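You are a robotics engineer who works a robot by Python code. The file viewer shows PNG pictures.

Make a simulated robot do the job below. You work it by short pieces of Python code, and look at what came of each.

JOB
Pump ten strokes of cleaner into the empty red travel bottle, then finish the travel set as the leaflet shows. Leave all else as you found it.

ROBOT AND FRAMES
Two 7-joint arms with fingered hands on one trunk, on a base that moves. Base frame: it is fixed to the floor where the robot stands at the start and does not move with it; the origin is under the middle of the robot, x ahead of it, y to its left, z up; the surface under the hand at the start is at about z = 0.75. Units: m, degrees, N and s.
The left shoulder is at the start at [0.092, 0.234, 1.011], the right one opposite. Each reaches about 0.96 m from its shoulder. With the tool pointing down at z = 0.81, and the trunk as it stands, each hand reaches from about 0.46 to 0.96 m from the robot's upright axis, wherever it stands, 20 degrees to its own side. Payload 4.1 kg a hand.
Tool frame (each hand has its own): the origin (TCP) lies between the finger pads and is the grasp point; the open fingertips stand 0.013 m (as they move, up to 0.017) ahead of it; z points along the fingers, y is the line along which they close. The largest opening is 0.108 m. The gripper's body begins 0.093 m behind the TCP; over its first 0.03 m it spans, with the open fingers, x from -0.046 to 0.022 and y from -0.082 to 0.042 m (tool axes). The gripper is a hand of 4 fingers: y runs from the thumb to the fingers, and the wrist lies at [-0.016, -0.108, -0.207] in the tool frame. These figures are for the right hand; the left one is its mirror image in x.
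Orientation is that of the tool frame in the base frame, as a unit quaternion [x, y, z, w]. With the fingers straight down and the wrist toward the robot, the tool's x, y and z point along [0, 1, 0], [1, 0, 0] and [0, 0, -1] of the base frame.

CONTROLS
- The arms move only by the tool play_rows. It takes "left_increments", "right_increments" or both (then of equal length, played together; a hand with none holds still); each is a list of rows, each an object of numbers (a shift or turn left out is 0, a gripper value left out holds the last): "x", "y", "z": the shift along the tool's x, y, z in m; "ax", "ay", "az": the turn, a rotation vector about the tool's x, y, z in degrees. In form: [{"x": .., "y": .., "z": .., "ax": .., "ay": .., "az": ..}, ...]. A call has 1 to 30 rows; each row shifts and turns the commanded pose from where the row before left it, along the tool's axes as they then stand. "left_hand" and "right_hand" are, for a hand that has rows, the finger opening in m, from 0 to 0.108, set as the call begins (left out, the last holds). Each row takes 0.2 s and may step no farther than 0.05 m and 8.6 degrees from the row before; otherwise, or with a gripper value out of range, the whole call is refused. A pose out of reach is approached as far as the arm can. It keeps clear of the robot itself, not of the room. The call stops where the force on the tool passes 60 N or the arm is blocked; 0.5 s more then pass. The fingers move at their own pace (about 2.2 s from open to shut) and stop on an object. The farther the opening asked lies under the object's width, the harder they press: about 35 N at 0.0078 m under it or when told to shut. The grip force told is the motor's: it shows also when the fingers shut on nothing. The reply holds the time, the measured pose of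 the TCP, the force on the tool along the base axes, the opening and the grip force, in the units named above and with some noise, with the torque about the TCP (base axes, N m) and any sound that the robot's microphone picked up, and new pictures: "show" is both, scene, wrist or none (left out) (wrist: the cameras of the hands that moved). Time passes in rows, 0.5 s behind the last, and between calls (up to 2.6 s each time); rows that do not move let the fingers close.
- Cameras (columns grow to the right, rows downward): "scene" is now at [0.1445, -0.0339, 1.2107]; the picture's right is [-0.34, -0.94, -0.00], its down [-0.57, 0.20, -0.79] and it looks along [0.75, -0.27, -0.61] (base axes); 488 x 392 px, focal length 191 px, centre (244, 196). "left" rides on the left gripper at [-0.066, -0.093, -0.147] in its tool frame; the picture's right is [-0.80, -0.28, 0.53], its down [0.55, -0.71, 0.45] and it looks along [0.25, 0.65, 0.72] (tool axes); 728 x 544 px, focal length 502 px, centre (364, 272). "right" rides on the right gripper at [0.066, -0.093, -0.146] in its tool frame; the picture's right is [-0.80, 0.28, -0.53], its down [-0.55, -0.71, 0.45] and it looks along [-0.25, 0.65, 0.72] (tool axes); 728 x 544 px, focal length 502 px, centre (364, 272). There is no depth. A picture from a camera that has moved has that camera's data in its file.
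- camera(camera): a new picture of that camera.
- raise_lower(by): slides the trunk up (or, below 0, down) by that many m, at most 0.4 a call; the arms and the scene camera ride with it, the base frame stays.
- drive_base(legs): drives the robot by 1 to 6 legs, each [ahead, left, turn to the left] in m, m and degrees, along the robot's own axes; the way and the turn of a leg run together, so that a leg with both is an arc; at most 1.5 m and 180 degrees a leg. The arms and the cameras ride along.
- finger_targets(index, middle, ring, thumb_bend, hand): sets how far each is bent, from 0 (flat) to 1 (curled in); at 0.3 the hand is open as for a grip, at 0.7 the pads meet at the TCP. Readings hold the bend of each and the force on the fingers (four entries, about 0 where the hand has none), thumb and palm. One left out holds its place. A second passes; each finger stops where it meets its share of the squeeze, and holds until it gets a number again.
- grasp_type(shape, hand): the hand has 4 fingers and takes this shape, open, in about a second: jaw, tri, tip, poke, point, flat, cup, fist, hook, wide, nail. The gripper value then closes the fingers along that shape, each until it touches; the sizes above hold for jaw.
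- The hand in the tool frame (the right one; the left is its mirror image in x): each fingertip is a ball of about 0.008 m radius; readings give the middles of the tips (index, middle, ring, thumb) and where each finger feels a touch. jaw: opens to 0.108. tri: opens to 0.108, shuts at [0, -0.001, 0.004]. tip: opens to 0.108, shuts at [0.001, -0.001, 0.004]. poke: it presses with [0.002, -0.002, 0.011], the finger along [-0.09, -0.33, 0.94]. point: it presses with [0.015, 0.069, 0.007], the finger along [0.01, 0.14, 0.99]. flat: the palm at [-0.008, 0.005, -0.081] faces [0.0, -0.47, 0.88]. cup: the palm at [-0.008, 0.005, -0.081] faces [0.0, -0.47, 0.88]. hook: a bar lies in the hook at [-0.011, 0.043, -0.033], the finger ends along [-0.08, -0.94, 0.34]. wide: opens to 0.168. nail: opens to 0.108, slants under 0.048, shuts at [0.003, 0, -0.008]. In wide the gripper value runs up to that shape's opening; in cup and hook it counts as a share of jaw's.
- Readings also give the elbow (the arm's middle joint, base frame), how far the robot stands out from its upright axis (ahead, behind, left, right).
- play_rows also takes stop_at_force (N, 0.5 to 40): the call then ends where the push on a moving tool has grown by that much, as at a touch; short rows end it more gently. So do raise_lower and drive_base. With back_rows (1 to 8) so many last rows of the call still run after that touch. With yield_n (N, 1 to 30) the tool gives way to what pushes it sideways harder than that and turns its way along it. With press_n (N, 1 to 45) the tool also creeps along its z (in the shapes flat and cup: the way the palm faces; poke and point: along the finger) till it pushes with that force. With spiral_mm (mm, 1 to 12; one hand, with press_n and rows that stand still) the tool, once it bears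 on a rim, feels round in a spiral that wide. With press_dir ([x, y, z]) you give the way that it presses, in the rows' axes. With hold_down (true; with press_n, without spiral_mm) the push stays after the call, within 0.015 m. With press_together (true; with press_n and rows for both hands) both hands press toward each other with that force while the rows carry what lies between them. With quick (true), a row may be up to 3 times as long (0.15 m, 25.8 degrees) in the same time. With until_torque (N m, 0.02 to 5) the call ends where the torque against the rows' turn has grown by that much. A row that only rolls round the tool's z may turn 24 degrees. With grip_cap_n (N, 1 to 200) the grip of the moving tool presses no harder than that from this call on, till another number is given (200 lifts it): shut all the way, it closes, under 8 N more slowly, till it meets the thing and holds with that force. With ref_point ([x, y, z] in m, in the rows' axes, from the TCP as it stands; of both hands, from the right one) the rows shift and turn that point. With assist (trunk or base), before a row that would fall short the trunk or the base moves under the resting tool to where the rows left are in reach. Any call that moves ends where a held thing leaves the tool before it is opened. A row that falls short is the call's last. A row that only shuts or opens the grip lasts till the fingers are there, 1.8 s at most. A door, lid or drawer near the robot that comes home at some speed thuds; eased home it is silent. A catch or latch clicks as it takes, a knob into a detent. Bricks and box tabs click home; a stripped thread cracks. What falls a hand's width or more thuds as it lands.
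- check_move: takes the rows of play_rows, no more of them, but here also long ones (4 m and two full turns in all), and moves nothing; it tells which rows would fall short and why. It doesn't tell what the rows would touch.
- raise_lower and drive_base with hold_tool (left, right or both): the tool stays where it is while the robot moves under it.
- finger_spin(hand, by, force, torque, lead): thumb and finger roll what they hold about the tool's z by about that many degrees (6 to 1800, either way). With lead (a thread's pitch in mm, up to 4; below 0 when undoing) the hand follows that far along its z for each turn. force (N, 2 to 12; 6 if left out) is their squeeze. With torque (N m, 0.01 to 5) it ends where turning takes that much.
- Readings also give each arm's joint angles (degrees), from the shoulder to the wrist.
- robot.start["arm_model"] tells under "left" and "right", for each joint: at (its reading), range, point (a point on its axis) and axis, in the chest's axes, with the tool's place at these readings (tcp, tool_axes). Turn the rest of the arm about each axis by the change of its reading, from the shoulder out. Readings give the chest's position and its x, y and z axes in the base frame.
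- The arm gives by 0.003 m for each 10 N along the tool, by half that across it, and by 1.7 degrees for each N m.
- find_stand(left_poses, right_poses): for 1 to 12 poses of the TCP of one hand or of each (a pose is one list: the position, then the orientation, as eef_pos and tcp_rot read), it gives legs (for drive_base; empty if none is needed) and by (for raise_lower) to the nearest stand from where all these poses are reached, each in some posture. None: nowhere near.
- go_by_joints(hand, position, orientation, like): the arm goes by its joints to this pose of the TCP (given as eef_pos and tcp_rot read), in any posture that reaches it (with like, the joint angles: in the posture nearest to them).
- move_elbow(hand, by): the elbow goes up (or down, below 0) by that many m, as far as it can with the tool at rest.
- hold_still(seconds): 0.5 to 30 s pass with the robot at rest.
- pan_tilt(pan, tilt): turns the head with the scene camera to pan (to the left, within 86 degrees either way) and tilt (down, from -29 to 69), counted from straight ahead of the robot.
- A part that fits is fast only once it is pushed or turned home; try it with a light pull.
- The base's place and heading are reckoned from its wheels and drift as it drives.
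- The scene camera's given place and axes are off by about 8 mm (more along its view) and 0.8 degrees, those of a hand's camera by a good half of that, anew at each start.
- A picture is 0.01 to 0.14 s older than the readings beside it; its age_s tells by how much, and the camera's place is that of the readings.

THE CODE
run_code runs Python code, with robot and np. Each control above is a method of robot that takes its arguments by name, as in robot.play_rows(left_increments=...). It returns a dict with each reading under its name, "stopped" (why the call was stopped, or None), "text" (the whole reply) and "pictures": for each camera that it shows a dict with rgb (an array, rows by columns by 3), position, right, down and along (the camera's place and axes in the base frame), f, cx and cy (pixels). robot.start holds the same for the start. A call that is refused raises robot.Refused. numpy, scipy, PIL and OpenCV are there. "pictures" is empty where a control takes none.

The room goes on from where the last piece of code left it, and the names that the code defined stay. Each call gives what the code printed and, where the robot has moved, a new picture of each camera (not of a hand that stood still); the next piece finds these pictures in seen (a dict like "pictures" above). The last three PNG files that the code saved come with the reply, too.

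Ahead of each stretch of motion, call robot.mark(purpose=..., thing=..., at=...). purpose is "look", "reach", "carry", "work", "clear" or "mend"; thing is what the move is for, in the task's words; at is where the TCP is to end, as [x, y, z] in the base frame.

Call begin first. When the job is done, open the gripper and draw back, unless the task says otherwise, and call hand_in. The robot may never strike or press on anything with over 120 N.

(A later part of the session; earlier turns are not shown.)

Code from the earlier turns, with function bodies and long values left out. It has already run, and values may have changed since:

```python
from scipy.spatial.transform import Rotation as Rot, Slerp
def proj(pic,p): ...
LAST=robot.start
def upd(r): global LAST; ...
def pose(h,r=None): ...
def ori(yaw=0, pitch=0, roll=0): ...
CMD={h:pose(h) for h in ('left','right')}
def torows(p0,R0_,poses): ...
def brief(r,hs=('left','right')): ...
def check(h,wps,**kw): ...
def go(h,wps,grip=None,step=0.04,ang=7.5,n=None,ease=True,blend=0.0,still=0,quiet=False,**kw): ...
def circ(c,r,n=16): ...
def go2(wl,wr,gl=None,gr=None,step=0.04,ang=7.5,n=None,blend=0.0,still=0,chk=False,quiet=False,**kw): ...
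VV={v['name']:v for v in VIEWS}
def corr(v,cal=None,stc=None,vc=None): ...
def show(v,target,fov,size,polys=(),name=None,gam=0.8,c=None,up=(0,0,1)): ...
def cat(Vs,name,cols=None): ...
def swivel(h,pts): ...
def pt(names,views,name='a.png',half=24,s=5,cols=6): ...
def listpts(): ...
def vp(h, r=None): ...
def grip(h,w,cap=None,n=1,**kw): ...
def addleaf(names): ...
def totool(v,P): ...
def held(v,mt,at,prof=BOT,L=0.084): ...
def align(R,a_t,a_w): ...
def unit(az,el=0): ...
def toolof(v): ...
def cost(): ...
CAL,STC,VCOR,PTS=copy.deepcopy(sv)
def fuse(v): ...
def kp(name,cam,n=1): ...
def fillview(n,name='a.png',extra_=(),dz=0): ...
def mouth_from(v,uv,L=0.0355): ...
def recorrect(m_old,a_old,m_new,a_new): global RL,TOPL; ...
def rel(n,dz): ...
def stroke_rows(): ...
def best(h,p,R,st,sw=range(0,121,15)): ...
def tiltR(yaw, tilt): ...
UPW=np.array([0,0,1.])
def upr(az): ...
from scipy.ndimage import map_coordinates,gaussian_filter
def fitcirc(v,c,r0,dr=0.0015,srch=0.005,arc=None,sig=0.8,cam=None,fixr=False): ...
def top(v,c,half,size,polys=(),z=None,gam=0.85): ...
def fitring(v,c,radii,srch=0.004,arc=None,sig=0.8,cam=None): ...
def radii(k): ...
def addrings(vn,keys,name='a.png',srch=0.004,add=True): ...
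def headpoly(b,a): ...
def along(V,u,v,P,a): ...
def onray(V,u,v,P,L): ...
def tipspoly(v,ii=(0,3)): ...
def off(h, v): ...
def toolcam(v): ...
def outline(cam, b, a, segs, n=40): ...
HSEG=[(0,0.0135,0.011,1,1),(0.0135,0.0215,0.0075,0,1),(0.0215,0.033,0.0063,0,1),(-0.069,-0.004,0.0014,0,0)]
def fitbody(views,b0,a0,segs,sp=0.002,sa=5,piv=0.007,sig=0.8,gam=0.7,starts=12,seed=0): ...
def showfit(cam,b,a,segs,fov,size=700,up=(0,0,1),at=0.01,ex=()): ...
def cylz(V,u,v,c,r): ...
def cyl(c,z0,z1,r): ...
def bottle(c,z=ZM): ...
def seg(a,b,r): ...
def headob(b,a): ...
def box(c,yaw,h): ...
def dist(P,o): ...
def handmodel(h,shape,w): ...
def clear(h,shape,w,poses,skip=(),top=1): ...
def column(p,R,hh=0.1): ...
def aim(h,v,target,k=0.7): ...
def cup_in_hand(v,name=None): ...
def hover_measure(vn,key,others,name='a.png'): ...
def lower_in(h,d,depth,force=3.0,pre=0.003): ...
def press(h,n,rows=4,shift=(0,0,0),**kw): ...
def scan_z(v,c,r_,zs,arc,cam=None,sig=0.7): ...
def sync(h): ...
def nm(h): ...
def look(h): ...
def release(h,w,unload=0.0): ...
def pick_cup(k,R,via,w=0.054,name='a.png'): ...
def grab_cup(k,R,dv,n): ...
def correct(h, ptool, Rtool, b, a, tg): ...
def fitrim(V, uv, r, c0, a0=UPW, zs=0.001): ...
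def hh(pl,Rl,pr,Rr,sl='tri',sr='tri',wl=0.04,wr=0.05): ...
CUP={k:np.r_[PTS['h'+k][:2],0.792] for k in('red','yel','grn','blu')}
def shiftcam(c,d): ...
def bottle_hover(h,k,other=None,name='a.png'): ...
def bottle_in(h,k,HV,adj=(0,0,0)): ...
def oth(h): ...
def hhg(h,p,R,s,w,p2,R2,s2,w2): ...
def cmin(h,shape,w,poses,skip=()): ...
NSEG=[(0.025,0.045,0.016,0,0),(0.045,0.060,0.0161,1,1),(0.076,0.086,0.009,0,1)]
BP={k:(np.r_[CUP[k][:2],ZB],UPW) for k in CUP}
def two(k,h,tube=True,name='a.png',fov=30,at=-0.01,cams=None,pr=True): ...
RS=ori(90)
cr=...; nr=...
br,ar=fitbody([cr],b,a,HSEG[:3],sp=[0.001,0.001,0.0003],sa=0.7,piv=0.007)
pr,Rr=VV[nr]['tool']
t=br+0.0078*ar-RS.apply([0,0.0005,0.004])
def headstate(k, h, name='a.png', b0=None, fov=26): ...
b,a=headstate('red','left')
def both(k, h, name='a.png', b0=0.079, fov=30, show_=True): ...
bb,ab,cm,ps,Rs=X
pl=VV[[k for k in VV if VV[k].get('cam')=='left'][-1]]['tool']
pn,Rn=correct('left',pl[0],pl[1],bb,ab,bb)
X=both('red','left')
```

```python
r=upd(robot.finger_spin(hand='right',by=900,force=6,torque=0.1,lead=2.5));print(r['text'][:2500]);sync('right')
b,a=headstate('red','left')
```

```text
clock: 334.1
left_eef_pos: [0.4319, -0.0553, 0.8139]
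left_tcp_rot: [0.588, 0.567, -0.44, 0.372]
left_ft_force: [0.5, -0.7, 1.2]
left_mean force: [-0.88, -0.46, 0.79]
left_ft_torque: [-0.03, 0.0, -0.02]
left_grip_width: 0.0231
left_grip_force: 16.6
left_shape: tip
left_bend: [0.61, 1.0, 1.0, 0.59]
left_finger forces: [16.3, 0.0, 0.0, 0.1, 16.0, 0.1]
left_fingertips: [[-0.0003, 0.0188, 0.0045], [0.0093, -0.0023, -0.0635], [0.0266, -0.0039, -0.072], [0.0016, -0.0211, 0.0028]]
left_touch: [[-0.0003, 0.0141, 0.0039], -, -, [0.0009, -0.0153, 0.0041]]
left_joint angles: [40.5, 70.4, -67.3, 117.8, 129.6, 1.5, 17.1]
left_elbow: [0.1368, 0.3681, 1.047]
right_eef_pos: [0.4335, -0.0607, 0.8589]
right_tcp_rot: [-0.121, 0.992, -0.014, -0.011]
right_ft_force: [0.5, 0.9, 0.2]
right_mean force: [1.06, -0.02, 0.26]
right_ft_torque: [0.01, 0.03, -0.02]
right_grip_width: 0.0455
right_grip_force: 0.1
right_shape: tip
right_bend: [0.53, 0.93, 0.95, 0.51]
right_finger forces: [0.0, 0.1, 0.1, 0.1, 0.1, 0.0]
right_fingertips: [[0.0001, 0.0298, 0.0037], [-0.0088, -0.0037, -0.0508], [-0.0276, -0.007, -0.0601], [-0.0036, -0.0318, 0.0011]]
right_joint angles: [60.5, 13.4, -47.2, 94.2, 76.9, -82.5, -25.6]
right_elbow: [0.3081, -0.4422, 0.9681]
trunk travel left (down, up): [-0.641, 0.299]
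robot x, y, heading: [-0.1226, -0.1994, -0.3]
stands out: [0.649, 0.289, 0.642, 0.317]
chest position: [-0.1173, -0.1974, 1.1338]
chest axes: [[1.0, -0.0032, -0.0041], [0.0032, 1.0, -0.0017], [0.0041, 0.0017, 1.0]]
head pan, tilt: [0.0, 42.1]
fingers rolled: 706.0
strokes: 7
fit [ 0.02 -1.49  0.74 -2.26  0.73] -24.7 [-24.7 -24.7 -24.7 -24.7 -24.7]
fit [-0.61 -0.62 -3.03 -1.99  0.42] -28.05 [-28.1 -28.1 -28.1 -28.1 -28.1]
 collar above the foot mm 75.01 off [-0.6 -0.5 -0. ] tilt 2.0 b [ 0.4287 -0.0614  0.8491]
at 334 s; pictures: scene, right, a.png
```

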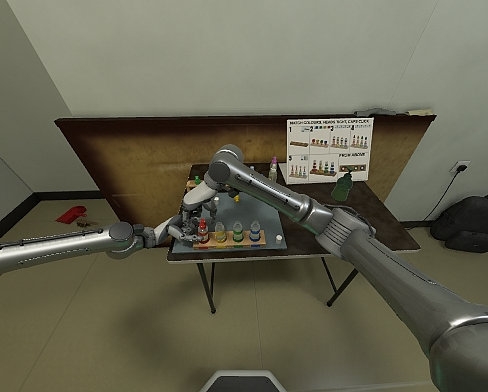

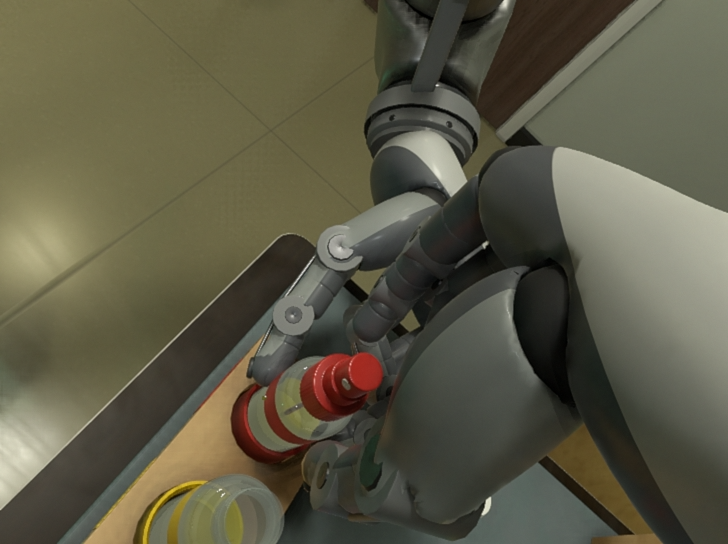

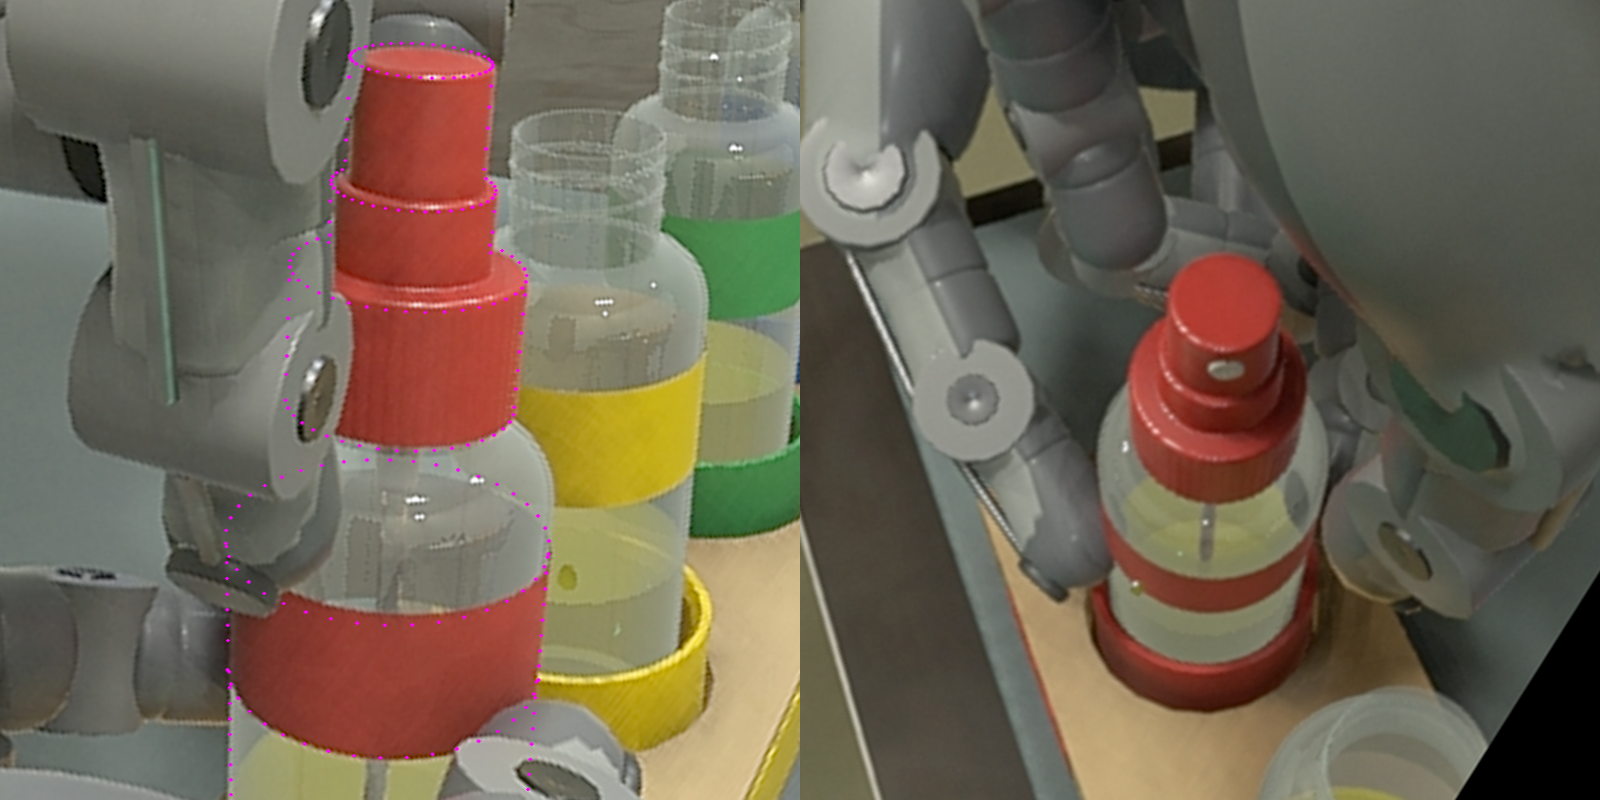

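```python
print(r['stopped']);print([k for k in r if k not in LAST or not(k.startswith('left') or k.startswith('right'))]);print(r['text'][:300]);print(r['text'][-400:])
print(Rot.from_quat(r['right_tcp_rot']).as_matrix().round(3))
X=both('red','left',b0=0.075)
```

```text
None
['stopped', 'text', 'clock', 'trunk travel left (down, up)', 'robot x, y, heading', 'stands out', 'chest position', 'chest axes', 'head pan, tilt', 'fingers rolled', 'strokes', 'pictures']
clock: 334.1
left_eef_pos: [0.4319, -0.0553, 0.8139]
left_tcp_rot: [0.588, 0.567, -0.44, 0.372]
left_ft_force: [0.5, -0.7, 1.2]
left_mean force: [-0.88, -0.46, 0.79]
left_ft_torque: [-0.03, 0.0, -0.02]
left_grip_width: 0.0231
left_grip_force: 16.6
left_shape: tip
left_bend: [0.61, 1.0, 1.0, 0.59]
le
 13.4, -47.2, 94.2, 76.9, -82.5, -25.6]
right_elbow: [0.3081, -0.4422, 0.9681]
trunk travel left (down, up): [-0.641, 0.299]
robot x, y, heading: [-0.1226, -0.1994, -0.3]
stands out: [0.649, 0.289, 0.642, 0.317]
chest position: [-0.1173, -0.1974, 1.1338]
chest axes: [[1.0, -0.0032, -0.0041], [0.0032, 1.0, -0.0017], [0.0041, 0.0017, 1.0]]
head pan, tilt: [0.0, 42.1]
fingers rolled: 706.0
strokes: 7
[[-0.97  -0.241 -0.018]
 [-0.24   0.97  -0.03 ]
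 [ 0.025 -0.025 -0.999]]
fit [ 0.63 -2.67 -1.7  -4.01 -0.29] -63.19 [-63.2 -63.2 -63.2 -63.2 -63.2]
fit [-0.19 -0.1  -0.01  0.12 -0.21] -36.2 [-36.2 -36.2 -36.2 -36.2 -36.2]
 foot [ 0.4312 -0.0565  0.7728] axis [-0.0171 -0.1081  0.994 ] collar [ 0.4299 -0.0646  0.8473] 
 collar middle in the screwing tool mm [ 4.  -3.   5.1] bottle in the holding tool [ 0.3 -0.3  5.7]
at 334 s; pictures: a.png
```

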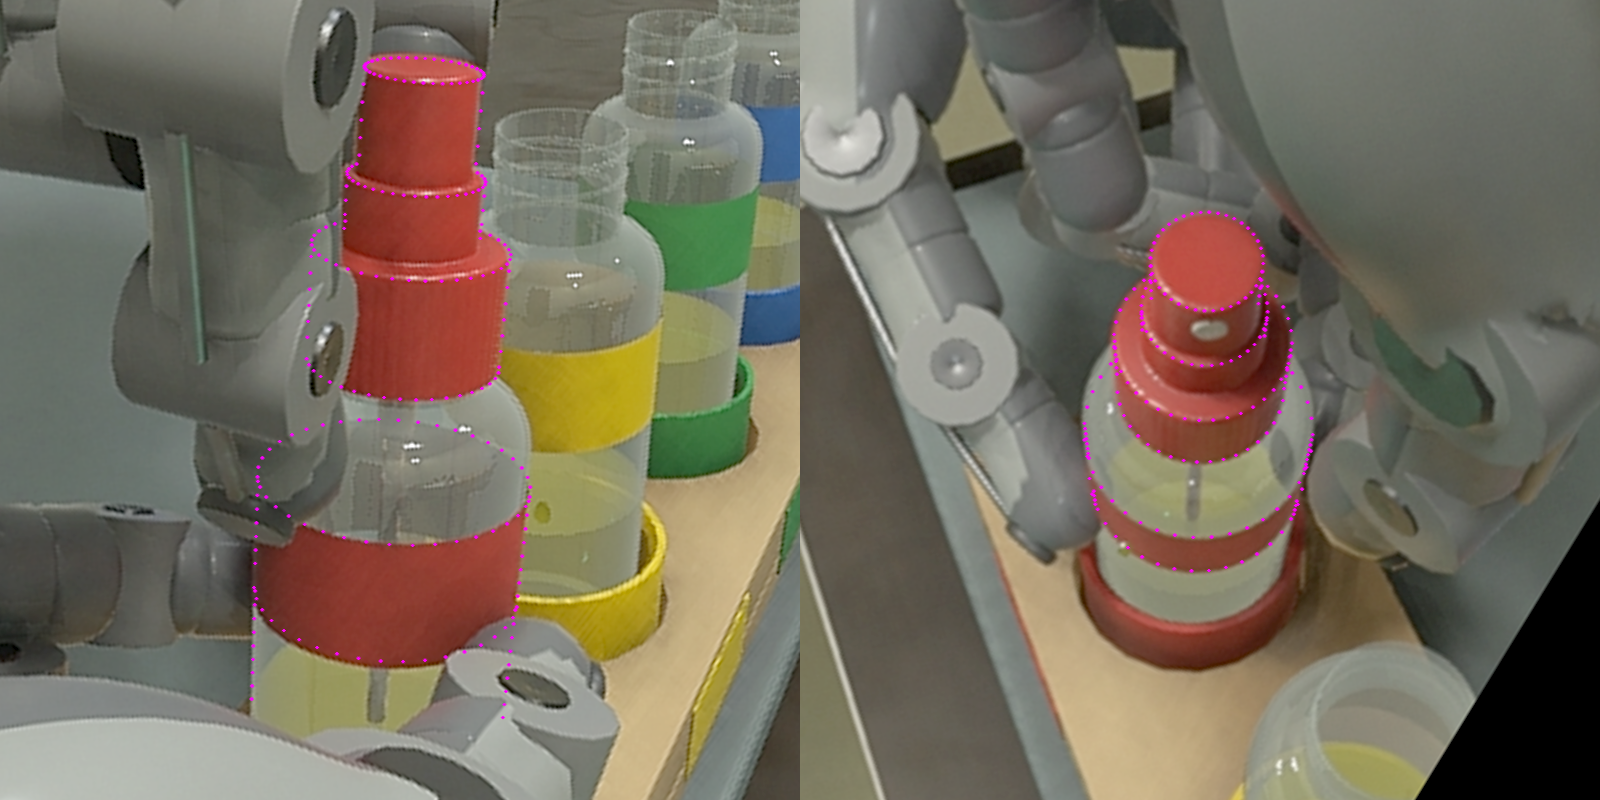

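```python
bb,ab,cm,ps,Rs=X
RS=ori(108)
tc=np.array([0.4303,-0.0600,0.7722+0.075+0.0072])
t=tc-RS.apply([0,0.0005,0.004]);print((t-ps)*1000)
go('right',[(CMD['right'][0]+t-ps,RS)],n=2,grip=0.034,quiet=True)
r=grip('right',0.0,cap=18,n=2)
BP['red']=(bb,UPW);X=both('red','left',b0=0.075)
```

```text
[-2.3537  0.9662 -0.5766]
right p [ 0.4298 -0.0602  0.858 ] z [-0.004 -0.003 -1.   ] y [-0.306  0.952 -0.001] F [0.9, 1.7, 0.8] T [0.07, 0.03, -0.06] w 0.0152 g 8.3 ff [15.5, 0.0, 0.1, 0.1, 15.7, 0.1] J [60.1, 13.4, -46.8, 94.1, 78.8, -82.4, -30.2]
   left_mean force : [-0.56, -0.12, 0.28]
   left_touch : [[0.0004, 0.0143, 0.0047], None, None, [0.0014, -0.0171, 0.0025]]
   right_mean force : [0.52, 0.09, 0.08]
   right_touch : [[0.0019, 0.0069, 0.0052], None, None, [0.0009, -0.0137, 0.0022]]
   right joints allow a turn about the tool's z of : [110.0, -150.0]
   tips [[0.0011, 0.0123, 0.0032], [-0.008, -0.0041, -0.0556], [-0.0268, -0.0078, -0.0642], [-0.0009, -0.0199, 0.0036]]
fit [-1.29 -0.65  0.41 -3.09  1.65] -36.87 [-36.9 -36.9 -36.8 -36.8 -36.6]
fit [ 0.6  -0.17  0.02  0.37 -0.47] -22.59 [-22.6 -22.6 -22.6 -22.6 -22.6]
 foot [ 0.4319 -0.0541  0.7733] axis [-0.034  -0.0508  0.9981] collar [ 0.4294 -0.0579  0.8482] 
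 collar middle in the screwing tool mm [-0.3  1.6  2.9] bottle in the holding tool [ 0.4  1.1 -0.4]
at 336 s; pictures: scene, right, a.png
```

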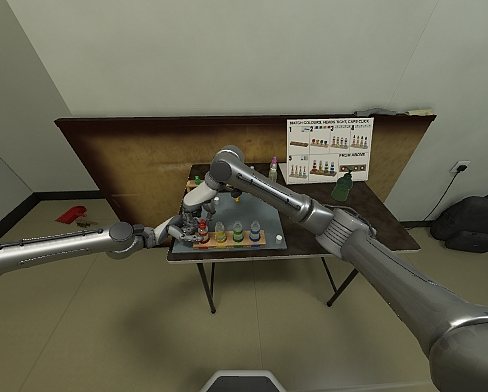

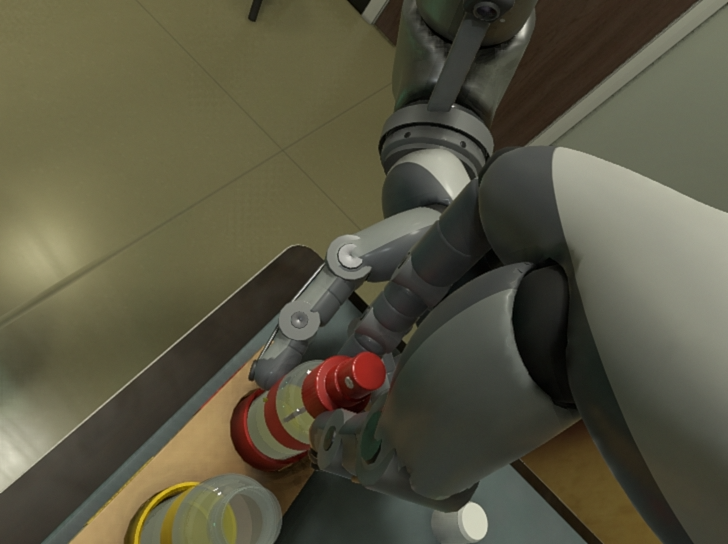

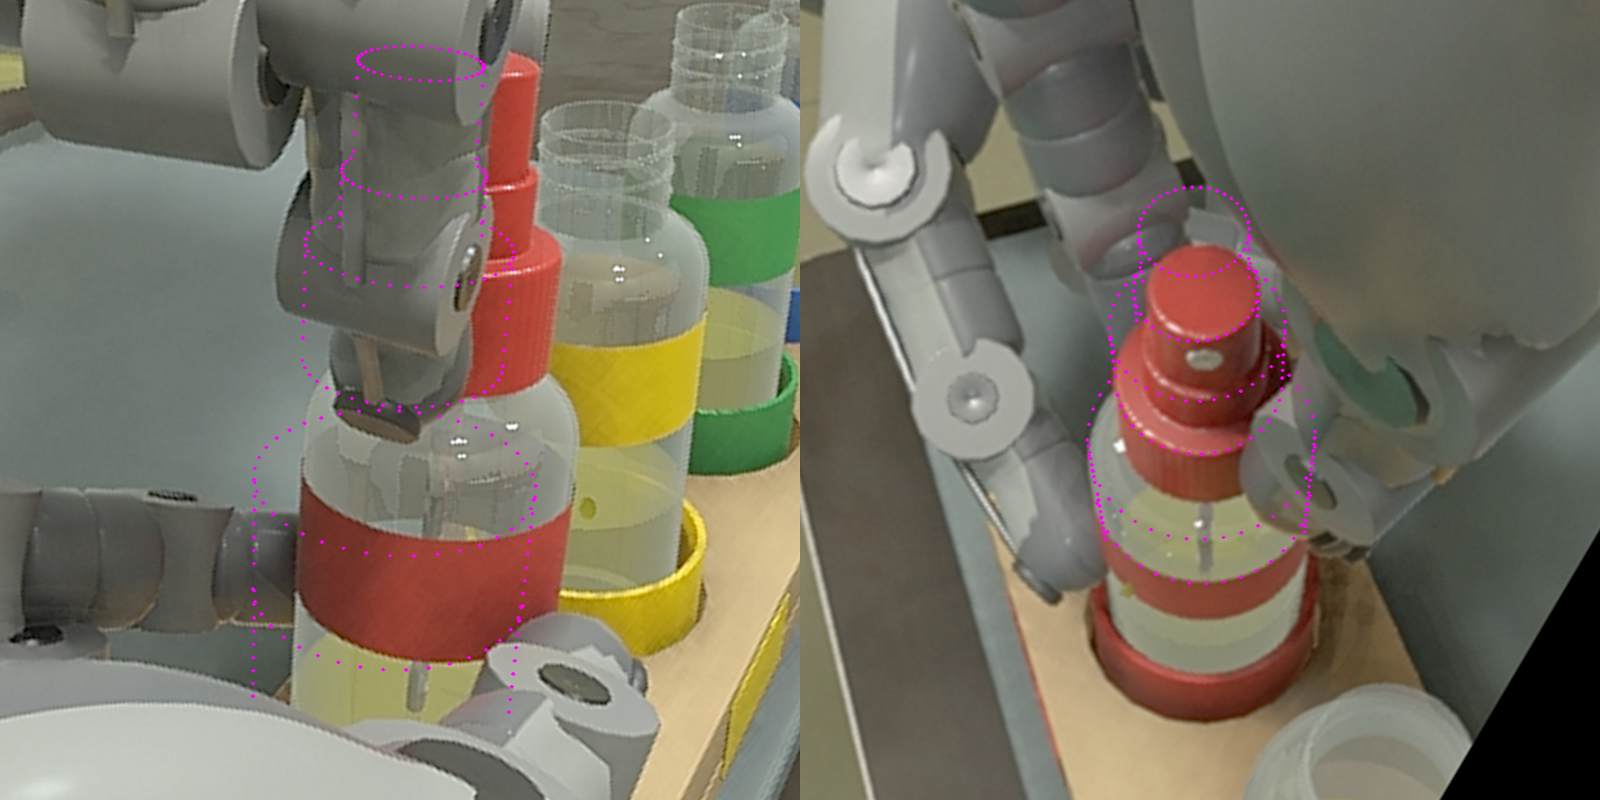

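```python
BP['red']=(np.array([0.4312,-0.0565,0.7728]),np.array([-0.0171,-0.1081,0.994]));X=both('red','left',b0=0.075)
c=corr(VV[[k for k in VV if VV[k].get('cam')=='left'][-1]],vc=np.zeros(6))
cat([show(None,CUP['red'],24,800,c=corr(VV[[k for k in VV if VV[k].get('cam')=='right'][-1]],vc=np.zeros(6)),polys=[circ(CUP['red'],.0191,36),circ(PTS['hred'],.0198,36)])],'b.png')
```

```text
fit [-1.58  0.31 -0.41  0.75  0.9 ] -49.67 [-49.7 -49.7 -49.7 -49.7 -49.7]
fit [ 0.12  0.05 -0.04  0.06  0.16] -33.53 [-33.5 -33.5 -33.5 -33.5 -33.5]
 foot [ 0.4305 -0.0571  0.7723] axis [-0.0314 -0.0935  0.9951] collar [ 0.4281 -0.0641  0.847 ] 
 collar middle in the screwing tool mm [ 3.2 -3.8  4.2] bottle in the holding tool [-0.1  0.2  4.5]
at 336 s; pictures: a.png, b.png
```

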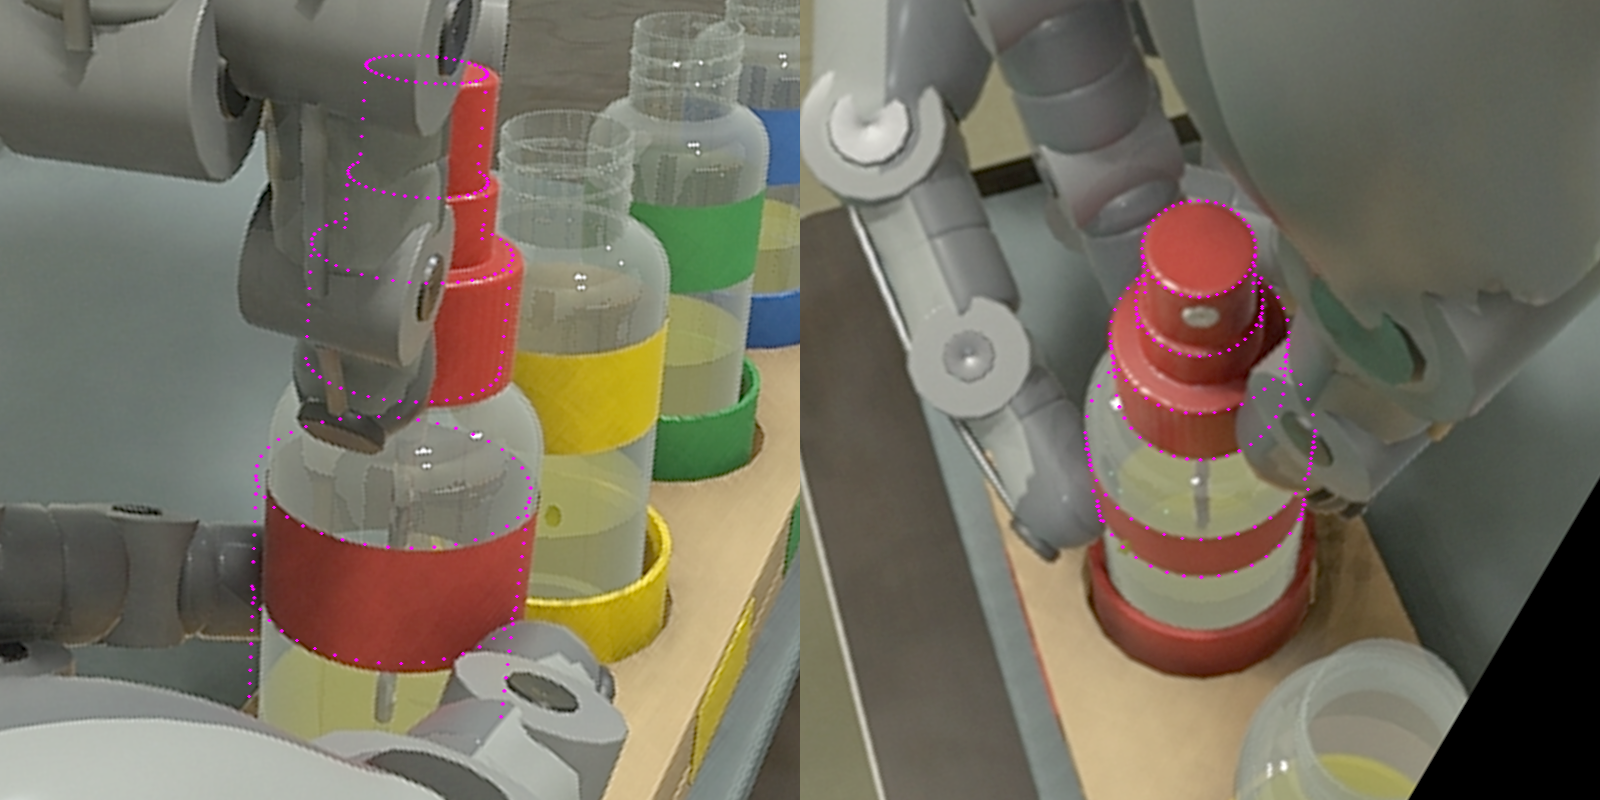

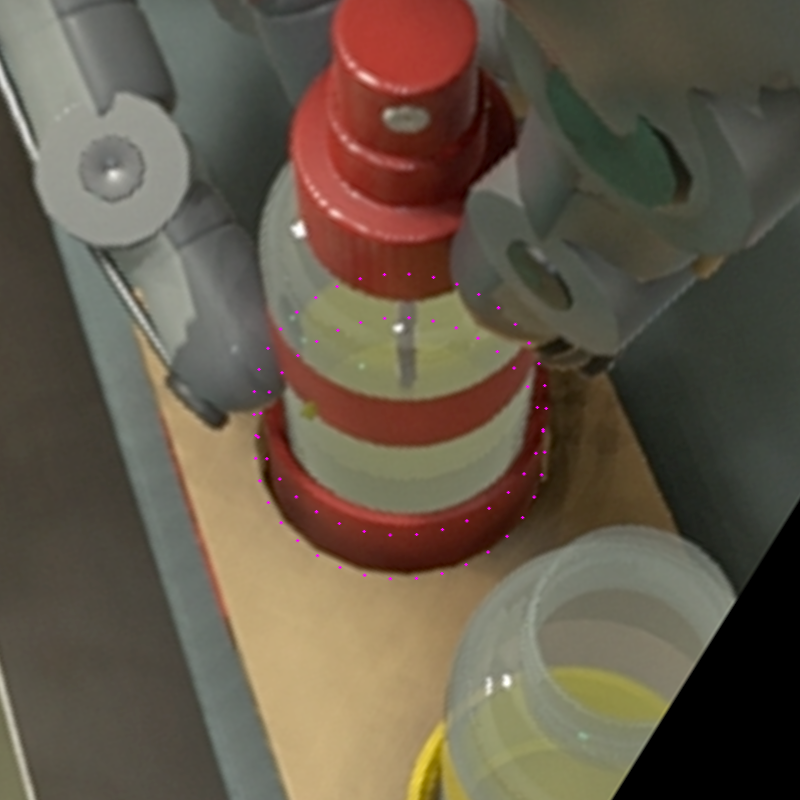

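```python
bb,ab,cm,ps,Rs=X
def twist(h,cm,deg,torque,step=6,shift=(0,0,0),pitch=0.0027,**kw):
    # turn clockwise (seen from above) about the vertical through the tool point cm
    p0,R0_=CMD[h];c=p0+R0_.apply(cm);n=int(np.ceil(abs(deg)/step));ps=[]
    for i in range(1,n+1):
        R_=Rot.from_euler('z',-deg*i/n,degrees=True)*R0_;ps.append((c+np.array(shift)*min(1,i/2)-[0,0,pitch*deg*i/n/360]-R_.apply(cm),R_))
    a={h+'_increments':torows(p0,R0_,ps)}
    if torque:a['until_torque']=torque
    r=upd(robot.play_rows(**a,**kw))
    if r.get('stopped'):
        R1=pose(h)[1];d=-np.degrees((R1*R0_.inv()).as_rotvec()[2]);R_=Rot.from_euler('z',-d,degrees=True)*R0_
        CMD[h]=(c+np.array(shift)-[0,0,pitch*d/360]-R_.apply(cm),R_)
    else: CMD[h]=ps[-1]
    brief(r);print(' turned',round(-np.degrees((pose(h)[1]*R0_.inv()).as_rotvec()[2]),1),[ (k,r[k]) for k in r if 'sound' in k or 'heard' in k]);return r
go('right',[(CMD['right'][0]+[0.0014,0.005,-0.0005],RS)],n=2,quiet=True)
r=twist('right',np.array([0.0025,-0.0035,0.004]),100,0.08,step=5)
BP['red']=(np.array([0.4298,-0.059,0.7722]),UPW);X=both('red','left',b0=0.075)
```

```text
STOPPED: stopped in row 5 (right hand): the torque grew by the amount asked; the commanded pose is now the measured one
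left p [ 0.4304 -0.0561  0.813 ] z [-0.096 -0.937 -0.335] y [ 0.995 -0.081 -0.059] F [-1.0, 0.6, -0.7] T [-0.02, -0.11, -0.03] w 0.0234 g 16.0 ff [15.0, 0.0, 0.0, 0.1, 16.6, 0.0] J [40.2, 70.3, -66.9, 117.7, 129.4, 1.2, 17.0]
right p [ 0.4325 -0.0551  0.857 ] z [-0.004 -0.    -1.   ] y [-0.056  0.998  0.   ] F [1.9, -1.0, -0.2] T [-0.01, 0.01, 0.02] w 0.0123 g 17.8 ff [15.9, 0.0, 0.0, 0.0, 17.4, 0.0] J [57.6, 14.0, -48.0, 99.2, 68.2, -79.0, -13.9]
   left_touch : [[0.0002, 0.0139, 0.005], None, None, [0.0004, -0.0168, 0.0029]]
   right_touch : [[0.0036, 0.0059, 0.0043], None, None, [0.0026, -0.0147, 0.0032]]
   right joints allow a turn about the tool's z of : [100.0, -160.0]
   stopped in row 5 (right hand) : the torque grew by the amount asked; the commanded pose is now the measured one
 turned 14.8 []
fit [-2.24 -1.43 -0.27 -0.02  1.54] -64.24 [-64.2 -64.2 -64.2 -64.2 -64.2]
fit [ 0.19 -0.05  0.06 -0.04 -0.14] -32.96 [-33. -33. -33. -33. -33.]
 foot [ 0.4292 -0.0606  0.772 ] axis [-0.0268  0.0023  0.9996] collar [ 0.4272 -0.0604  0.8469] 
 collar middle in the screwing tool mm [ 5.4 -4.9  4.4] bottle in the holding tool [ 0.2 -1.3  4.6]
at 339 s; pictures: scene, right, a.png
```

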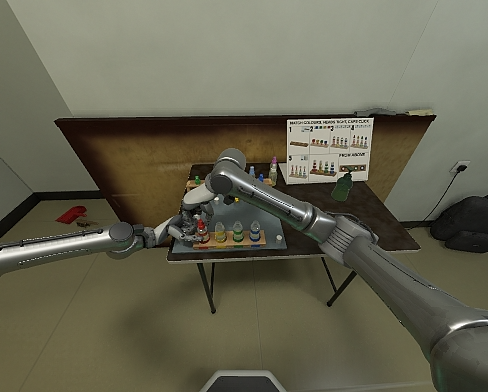

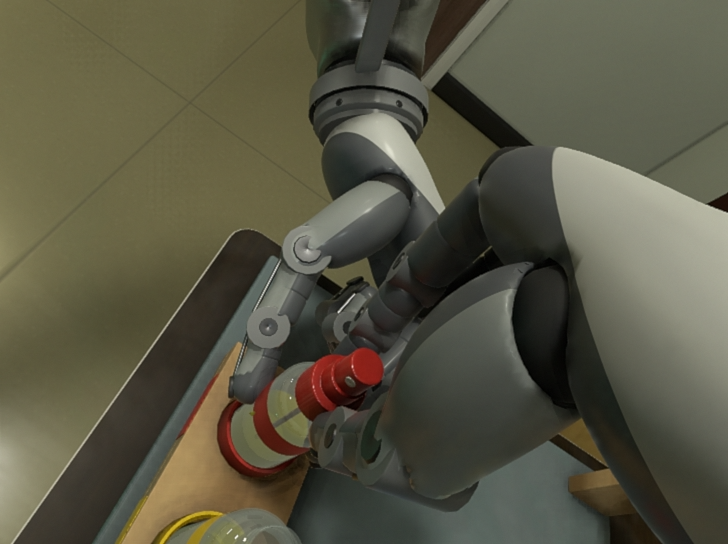

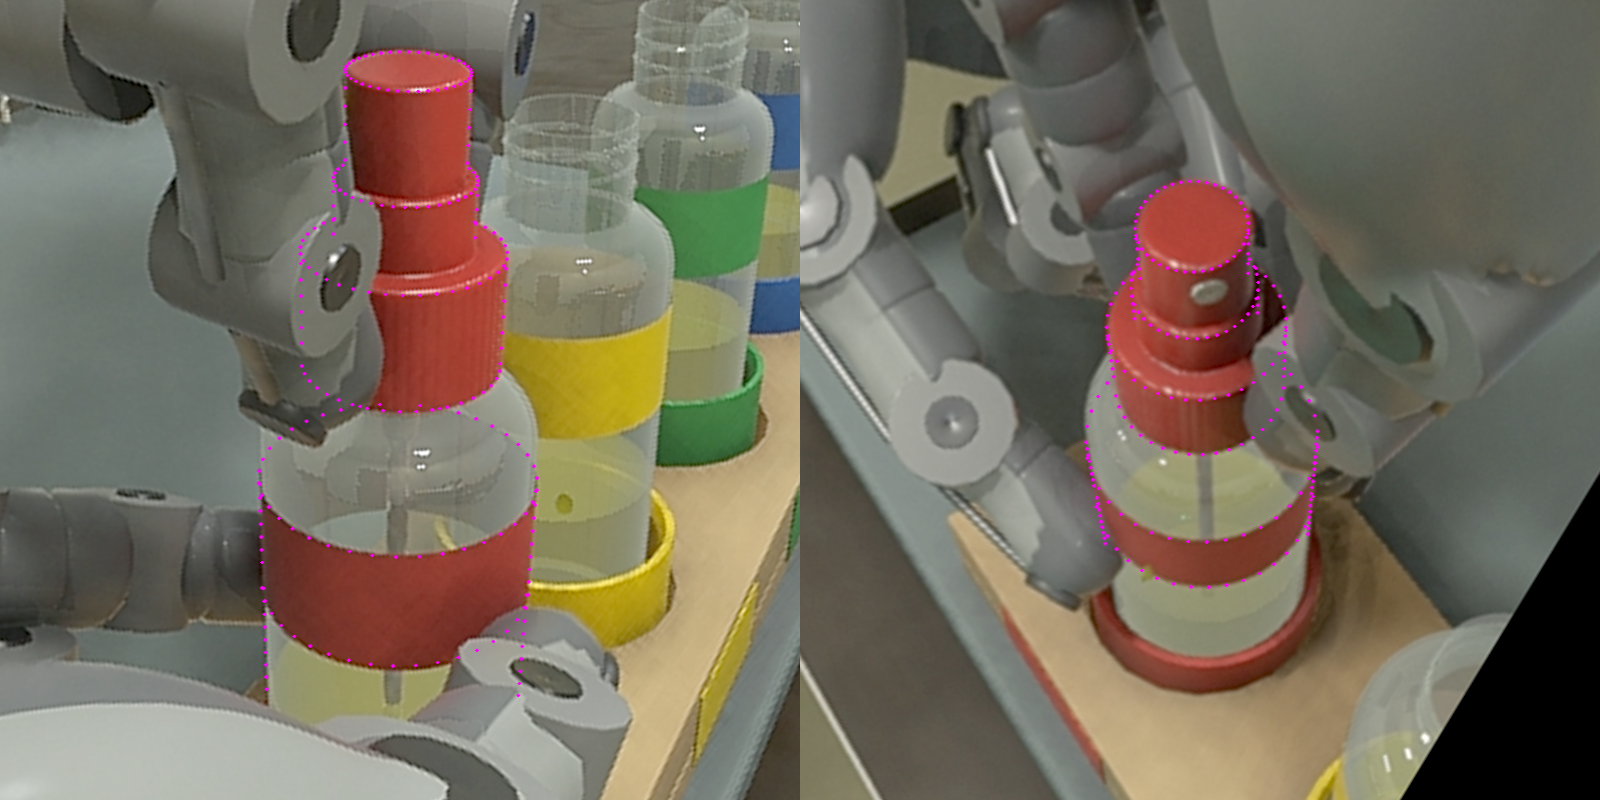

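```python
r0=robot.camera(camera='scene');print([k for k in r0])
def meanft(n=12):
    A=[]
    for i in range(n):
        r=robot.camera(camera='scene');A.append(np.r_[r['left_ft_force'],r['left_ft_torque'],r['right_ft_force'],r['right_ft_torque']])
    A=np.array(A);return A.mean(0),A.std(0)
try:
    m,s=meanft();print(m.round(3));print(s.round(3))
except Exception as e: print(e)
print(LAST['right_fingertips'],LAST['left_fingertips'],LAST['right_bend'])
```

```text
['stopped', 'text', 'taken', 'pictures']
'left_ft_force'
[[0.004, 0.0097, 0.0041], [-0.0083, -0.0021, -0.0641], [-0.0275, -0.0033, -0.0707], [-0.0009, -0.0199, 0.0036]] [[-0.0002, 0.0181, 0.0043], [0.0093, -0.0023, -0.0635], [0.0266, -0.0039, -0.072], [0.0008, -0.0229, 0.0044]] [0.68, 1.0, 1.0, 0.62]
at 339 s; pictures: none, as the robot has not moved
```

```python
def nozzle(h,b,a):
    # azimuth of the white nozzle dot seen by hand h
    c=corr(VV[look(h)],vc=np.zeros(6));im=gaussian_filter(c['rgb'].astype(float),(0.7,0.7,0));w=c['position']-b;best_=[]
    e1=np.cross([0,1,0],a);e1/=np.linalg.norm(e1);e2=np.cross(a,e1)
    for t in np.arange(-180,180,2.):
        d=e1*np.cos(np.radians(t))+e2*np.sin(np.radians(t))
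        if d@w/np.linalg.norm(w-a*(w@a))<0.25: continue
        q=proj(c,np.array([b+a*hh_+d*0.0064 for hh_ in(0.0275,0.028,0.0285)]))-.5
        best_.append((np.mean([map_coordinates(im[...,j],[q[:,1],q[:,0]],order=1) for j in(1,2)]),t))
    s=np.array(best_);m=s[:,0].max();w_=np.clip(s[:,0]-(m+np.median(s[:,0]))/2,0,None);z=(w_*np.exp(1j*np.radians(s[:,1]))).sum()
    return round(np.degrees(np.angle(z)),1),round(m),round(np.median(s[:,0]))
print('nozzle',nozzle('right',X[0]+0.075*X[1],X[1]))
r=twist('right',np.array([0.004,-0.0048,0.004]),45,0.13,step=5)
print(LAST['right_fingertips'],LAST['left_fingertips'])
X=both('red','left',b0=0.075);print('nozzle',nozzle('right',X[0]+0.075*X[1],X[1]))
```

```text
nozzle (np.float64(-105.8), 61, 35)
STOPPED: stopped in row 9 (right hand): the held thing left the tool; the commanded pose is now the measured one
left p [ 0.4306 -0.0547  0.8124] z [-0.097 -0.937 -0.335] y [ 0.995 -0.084 -0.053] F [-3.1, 2.1, 1.1] T [-0.02, -0.11, -0.02] w 0.0229 g 15.8 ff [14.4, 0.1, 0.0, 0.0, 17.5, 0.1] J [39.1, 70.3, -65.8, 117.8, 128.9, 1.0, 16.9]
right p [ 0.4385 -0.0604  0.8605] z [-0.001  0.003 -1.   ] y [0.596 0.803 0.001] F [4.0, -2.2, 0.9] T [-0.01, -0.01, 0.0] w 0.0 g 17.8 ff [0.0, 0.1, 0.1, 0.1, 0.0, 0.1] J [53.0, 13.0, -52.9, 108.4, 38.1, -83.7, 30.0]
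   left_touch : [[0.0004, 0.0109, 0.0033], None, None, [0.0015, -0.0199, 0.0033]]
   right joints allow a turn about the tool's z of : [60.0, -200.0]
   stopped in row 9 (right hand) : the held thing left the tool; the commanded pose is now the measured one
 turned 39.8 []
[[0.0018, 0.0043, 0.0041], [-0.0105, -0.0045, -0.0541], [-0.0263, -0.008, -0.0618], [0.0011, -0.0074, 0.0024]] [[-0.0009, 0.0162, 0.0038], [0.0093, -0.0023, -0.0635], [0.0266, -0.0039, -0.072], [0.0015, -0.0242, 0.0033]]
fit [-4.16  3.56 -0.2   3.66  5.26] -62.72 [-62.7 -62.7 -37.8 -37.8 -37.8]
fit [-0.38 -0.04  0.09  0.15 -0.18] -35.65 [-35.7 -35.7 -35.7 -35.7 -35.7]
 foot [ 0.4301 -0.0614  0.7723] axis [-0.1111  0.0753  0.991 ] collar [ 0.4217 -0.0557  0.8466] 
 collar middle in the screwing tool mm [17.6 -6.1  7.4] bottle in the holding tool [ 0.1 -4.2  3.9]
nozzle (np.float64(-113.1), 105, 37)
at 341 s; pictures: scene, right, a.png
```

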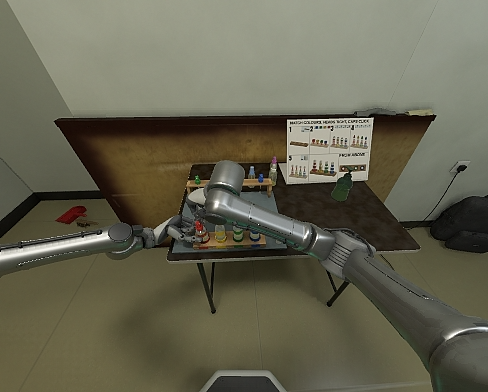

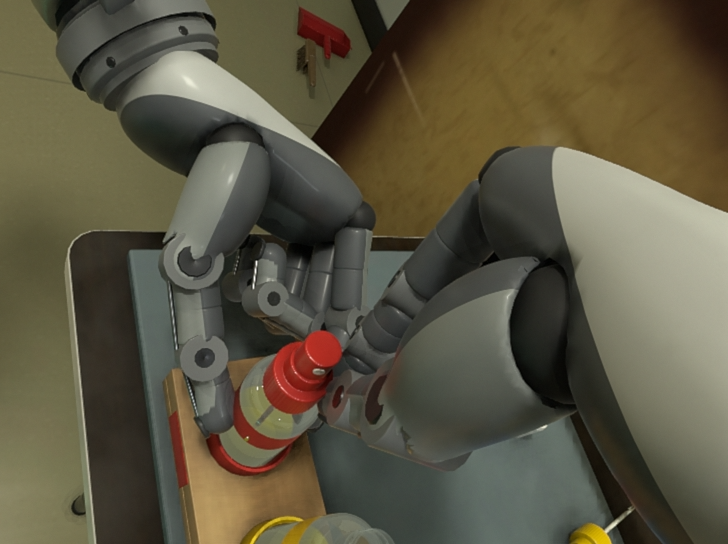

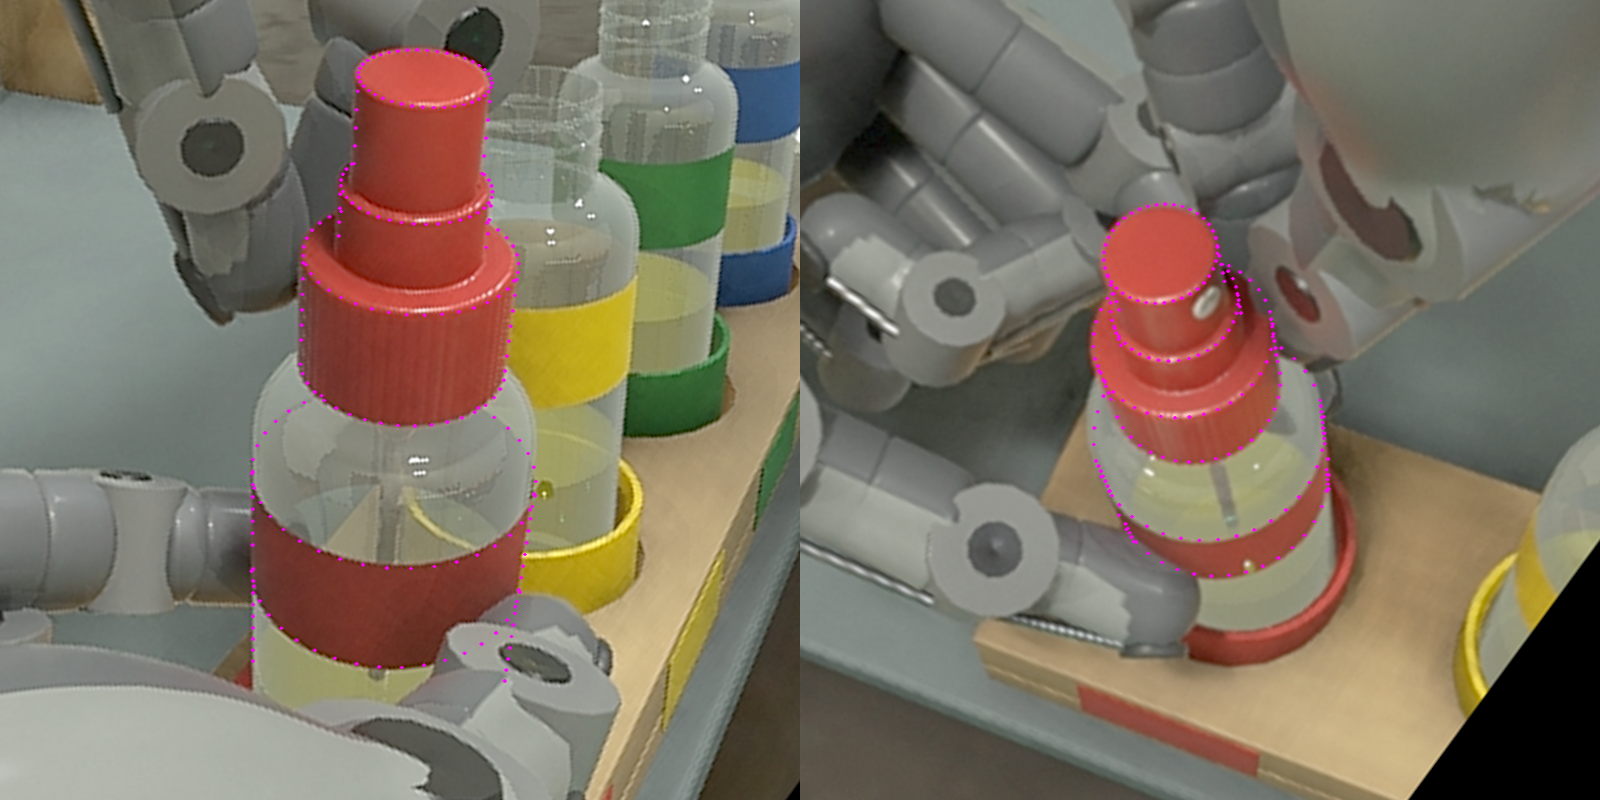

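```python
sync('right');p0,R0c=CMD['right'];p0=pose('right')[0]
RS=ori(100);hr=np.array([0.4305,-0.060,0.903])
wr=[(p0+[0.006,-0.004,0.004],R0c),(p0+[0.008,-0.005,0.042],ori(70)),(hr,RS)]
robot.mark(purpose='mend',thing='red head',at=hr.tolist())
check('right',wr)
go('right',wr,step=0.02,blend=0.3,quiet=True)
r=upd(robot.grasp_type(shape='tri',hand='right'));brief(r)
BP['red']=(np.array([0.430,-0.060,0.7722]),np.array([-0.04,0.03,0.9987]));X=both('red','left',b0=0.075);print('nozzle',nozzle('right',X[0]+0.075*X[1],X[1]))
```

```text
8 every row is in reach
right fingertips at the last pose, as now bent (base frame): [[0.428, -0.057, 0.898], [0.442, -0.062, 0.956], [0.459, -0.063, 0.964], [0.431, -0.067, 0.899]]
left p [ 0.4299 -0.0549  0.8129] z [-0.097 -0.937 -0.336] y [ 0.995 -0.083 -0.056] F [0.6, 0.4, 0.5] T [-0.01, 0.01, 0.0] w 0.0234 g 16.3 ff [15.7, 0.0, 0.0, 0.0, 15.7, 0.0] J [39.7, 70.4, -66.4, 117.8, 129.2, 1.2, 17.0]
right p [ 0.4317 -0.0605  0.9026] z [ 0.  0. -1.] y [-0.179  0.984  0.   ] F [-0.7, 0.0, 0.3] T [0.0, 0.02, 0.02] w 0.0999 g 0.0 ff [0.1, 0.0, 0.0, 0.0, 0.0, 0.0] J [63.2, 16.1, -46.5, 99.1, 77.6, -81.1, -18.5]
   left_touch : [[0.0004, 0.0145, 0.0043], None, None, [0.0017, -0.0164, 0.0038]]
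fit [ 1.47 -1.22 -0.57 -1.68 -1.85] -65.38 [-65.4 -65.4 -65.4 -65.4 -65.4]
fit [ 0.67  0.11  0.11 -0.21 -0.44] -36.09 [-36.1 -36.1 -36.1 -36.1 -36.1]
 foot [ 0.4297 -0.0593  0.7716] axis [-0.0111 -0.0027  0.9999] collar [ 0.4289 -0.0595  0.8466] 
 collar middle in the screwing tool mm [ 1.8  1.1 49.8] bottle in the holding tool [ 0.1 -0.2  4.4]
nozzle (np.float64(-97.5), 91, 39)
at 345 s; pictures: scene, right, a.png
```

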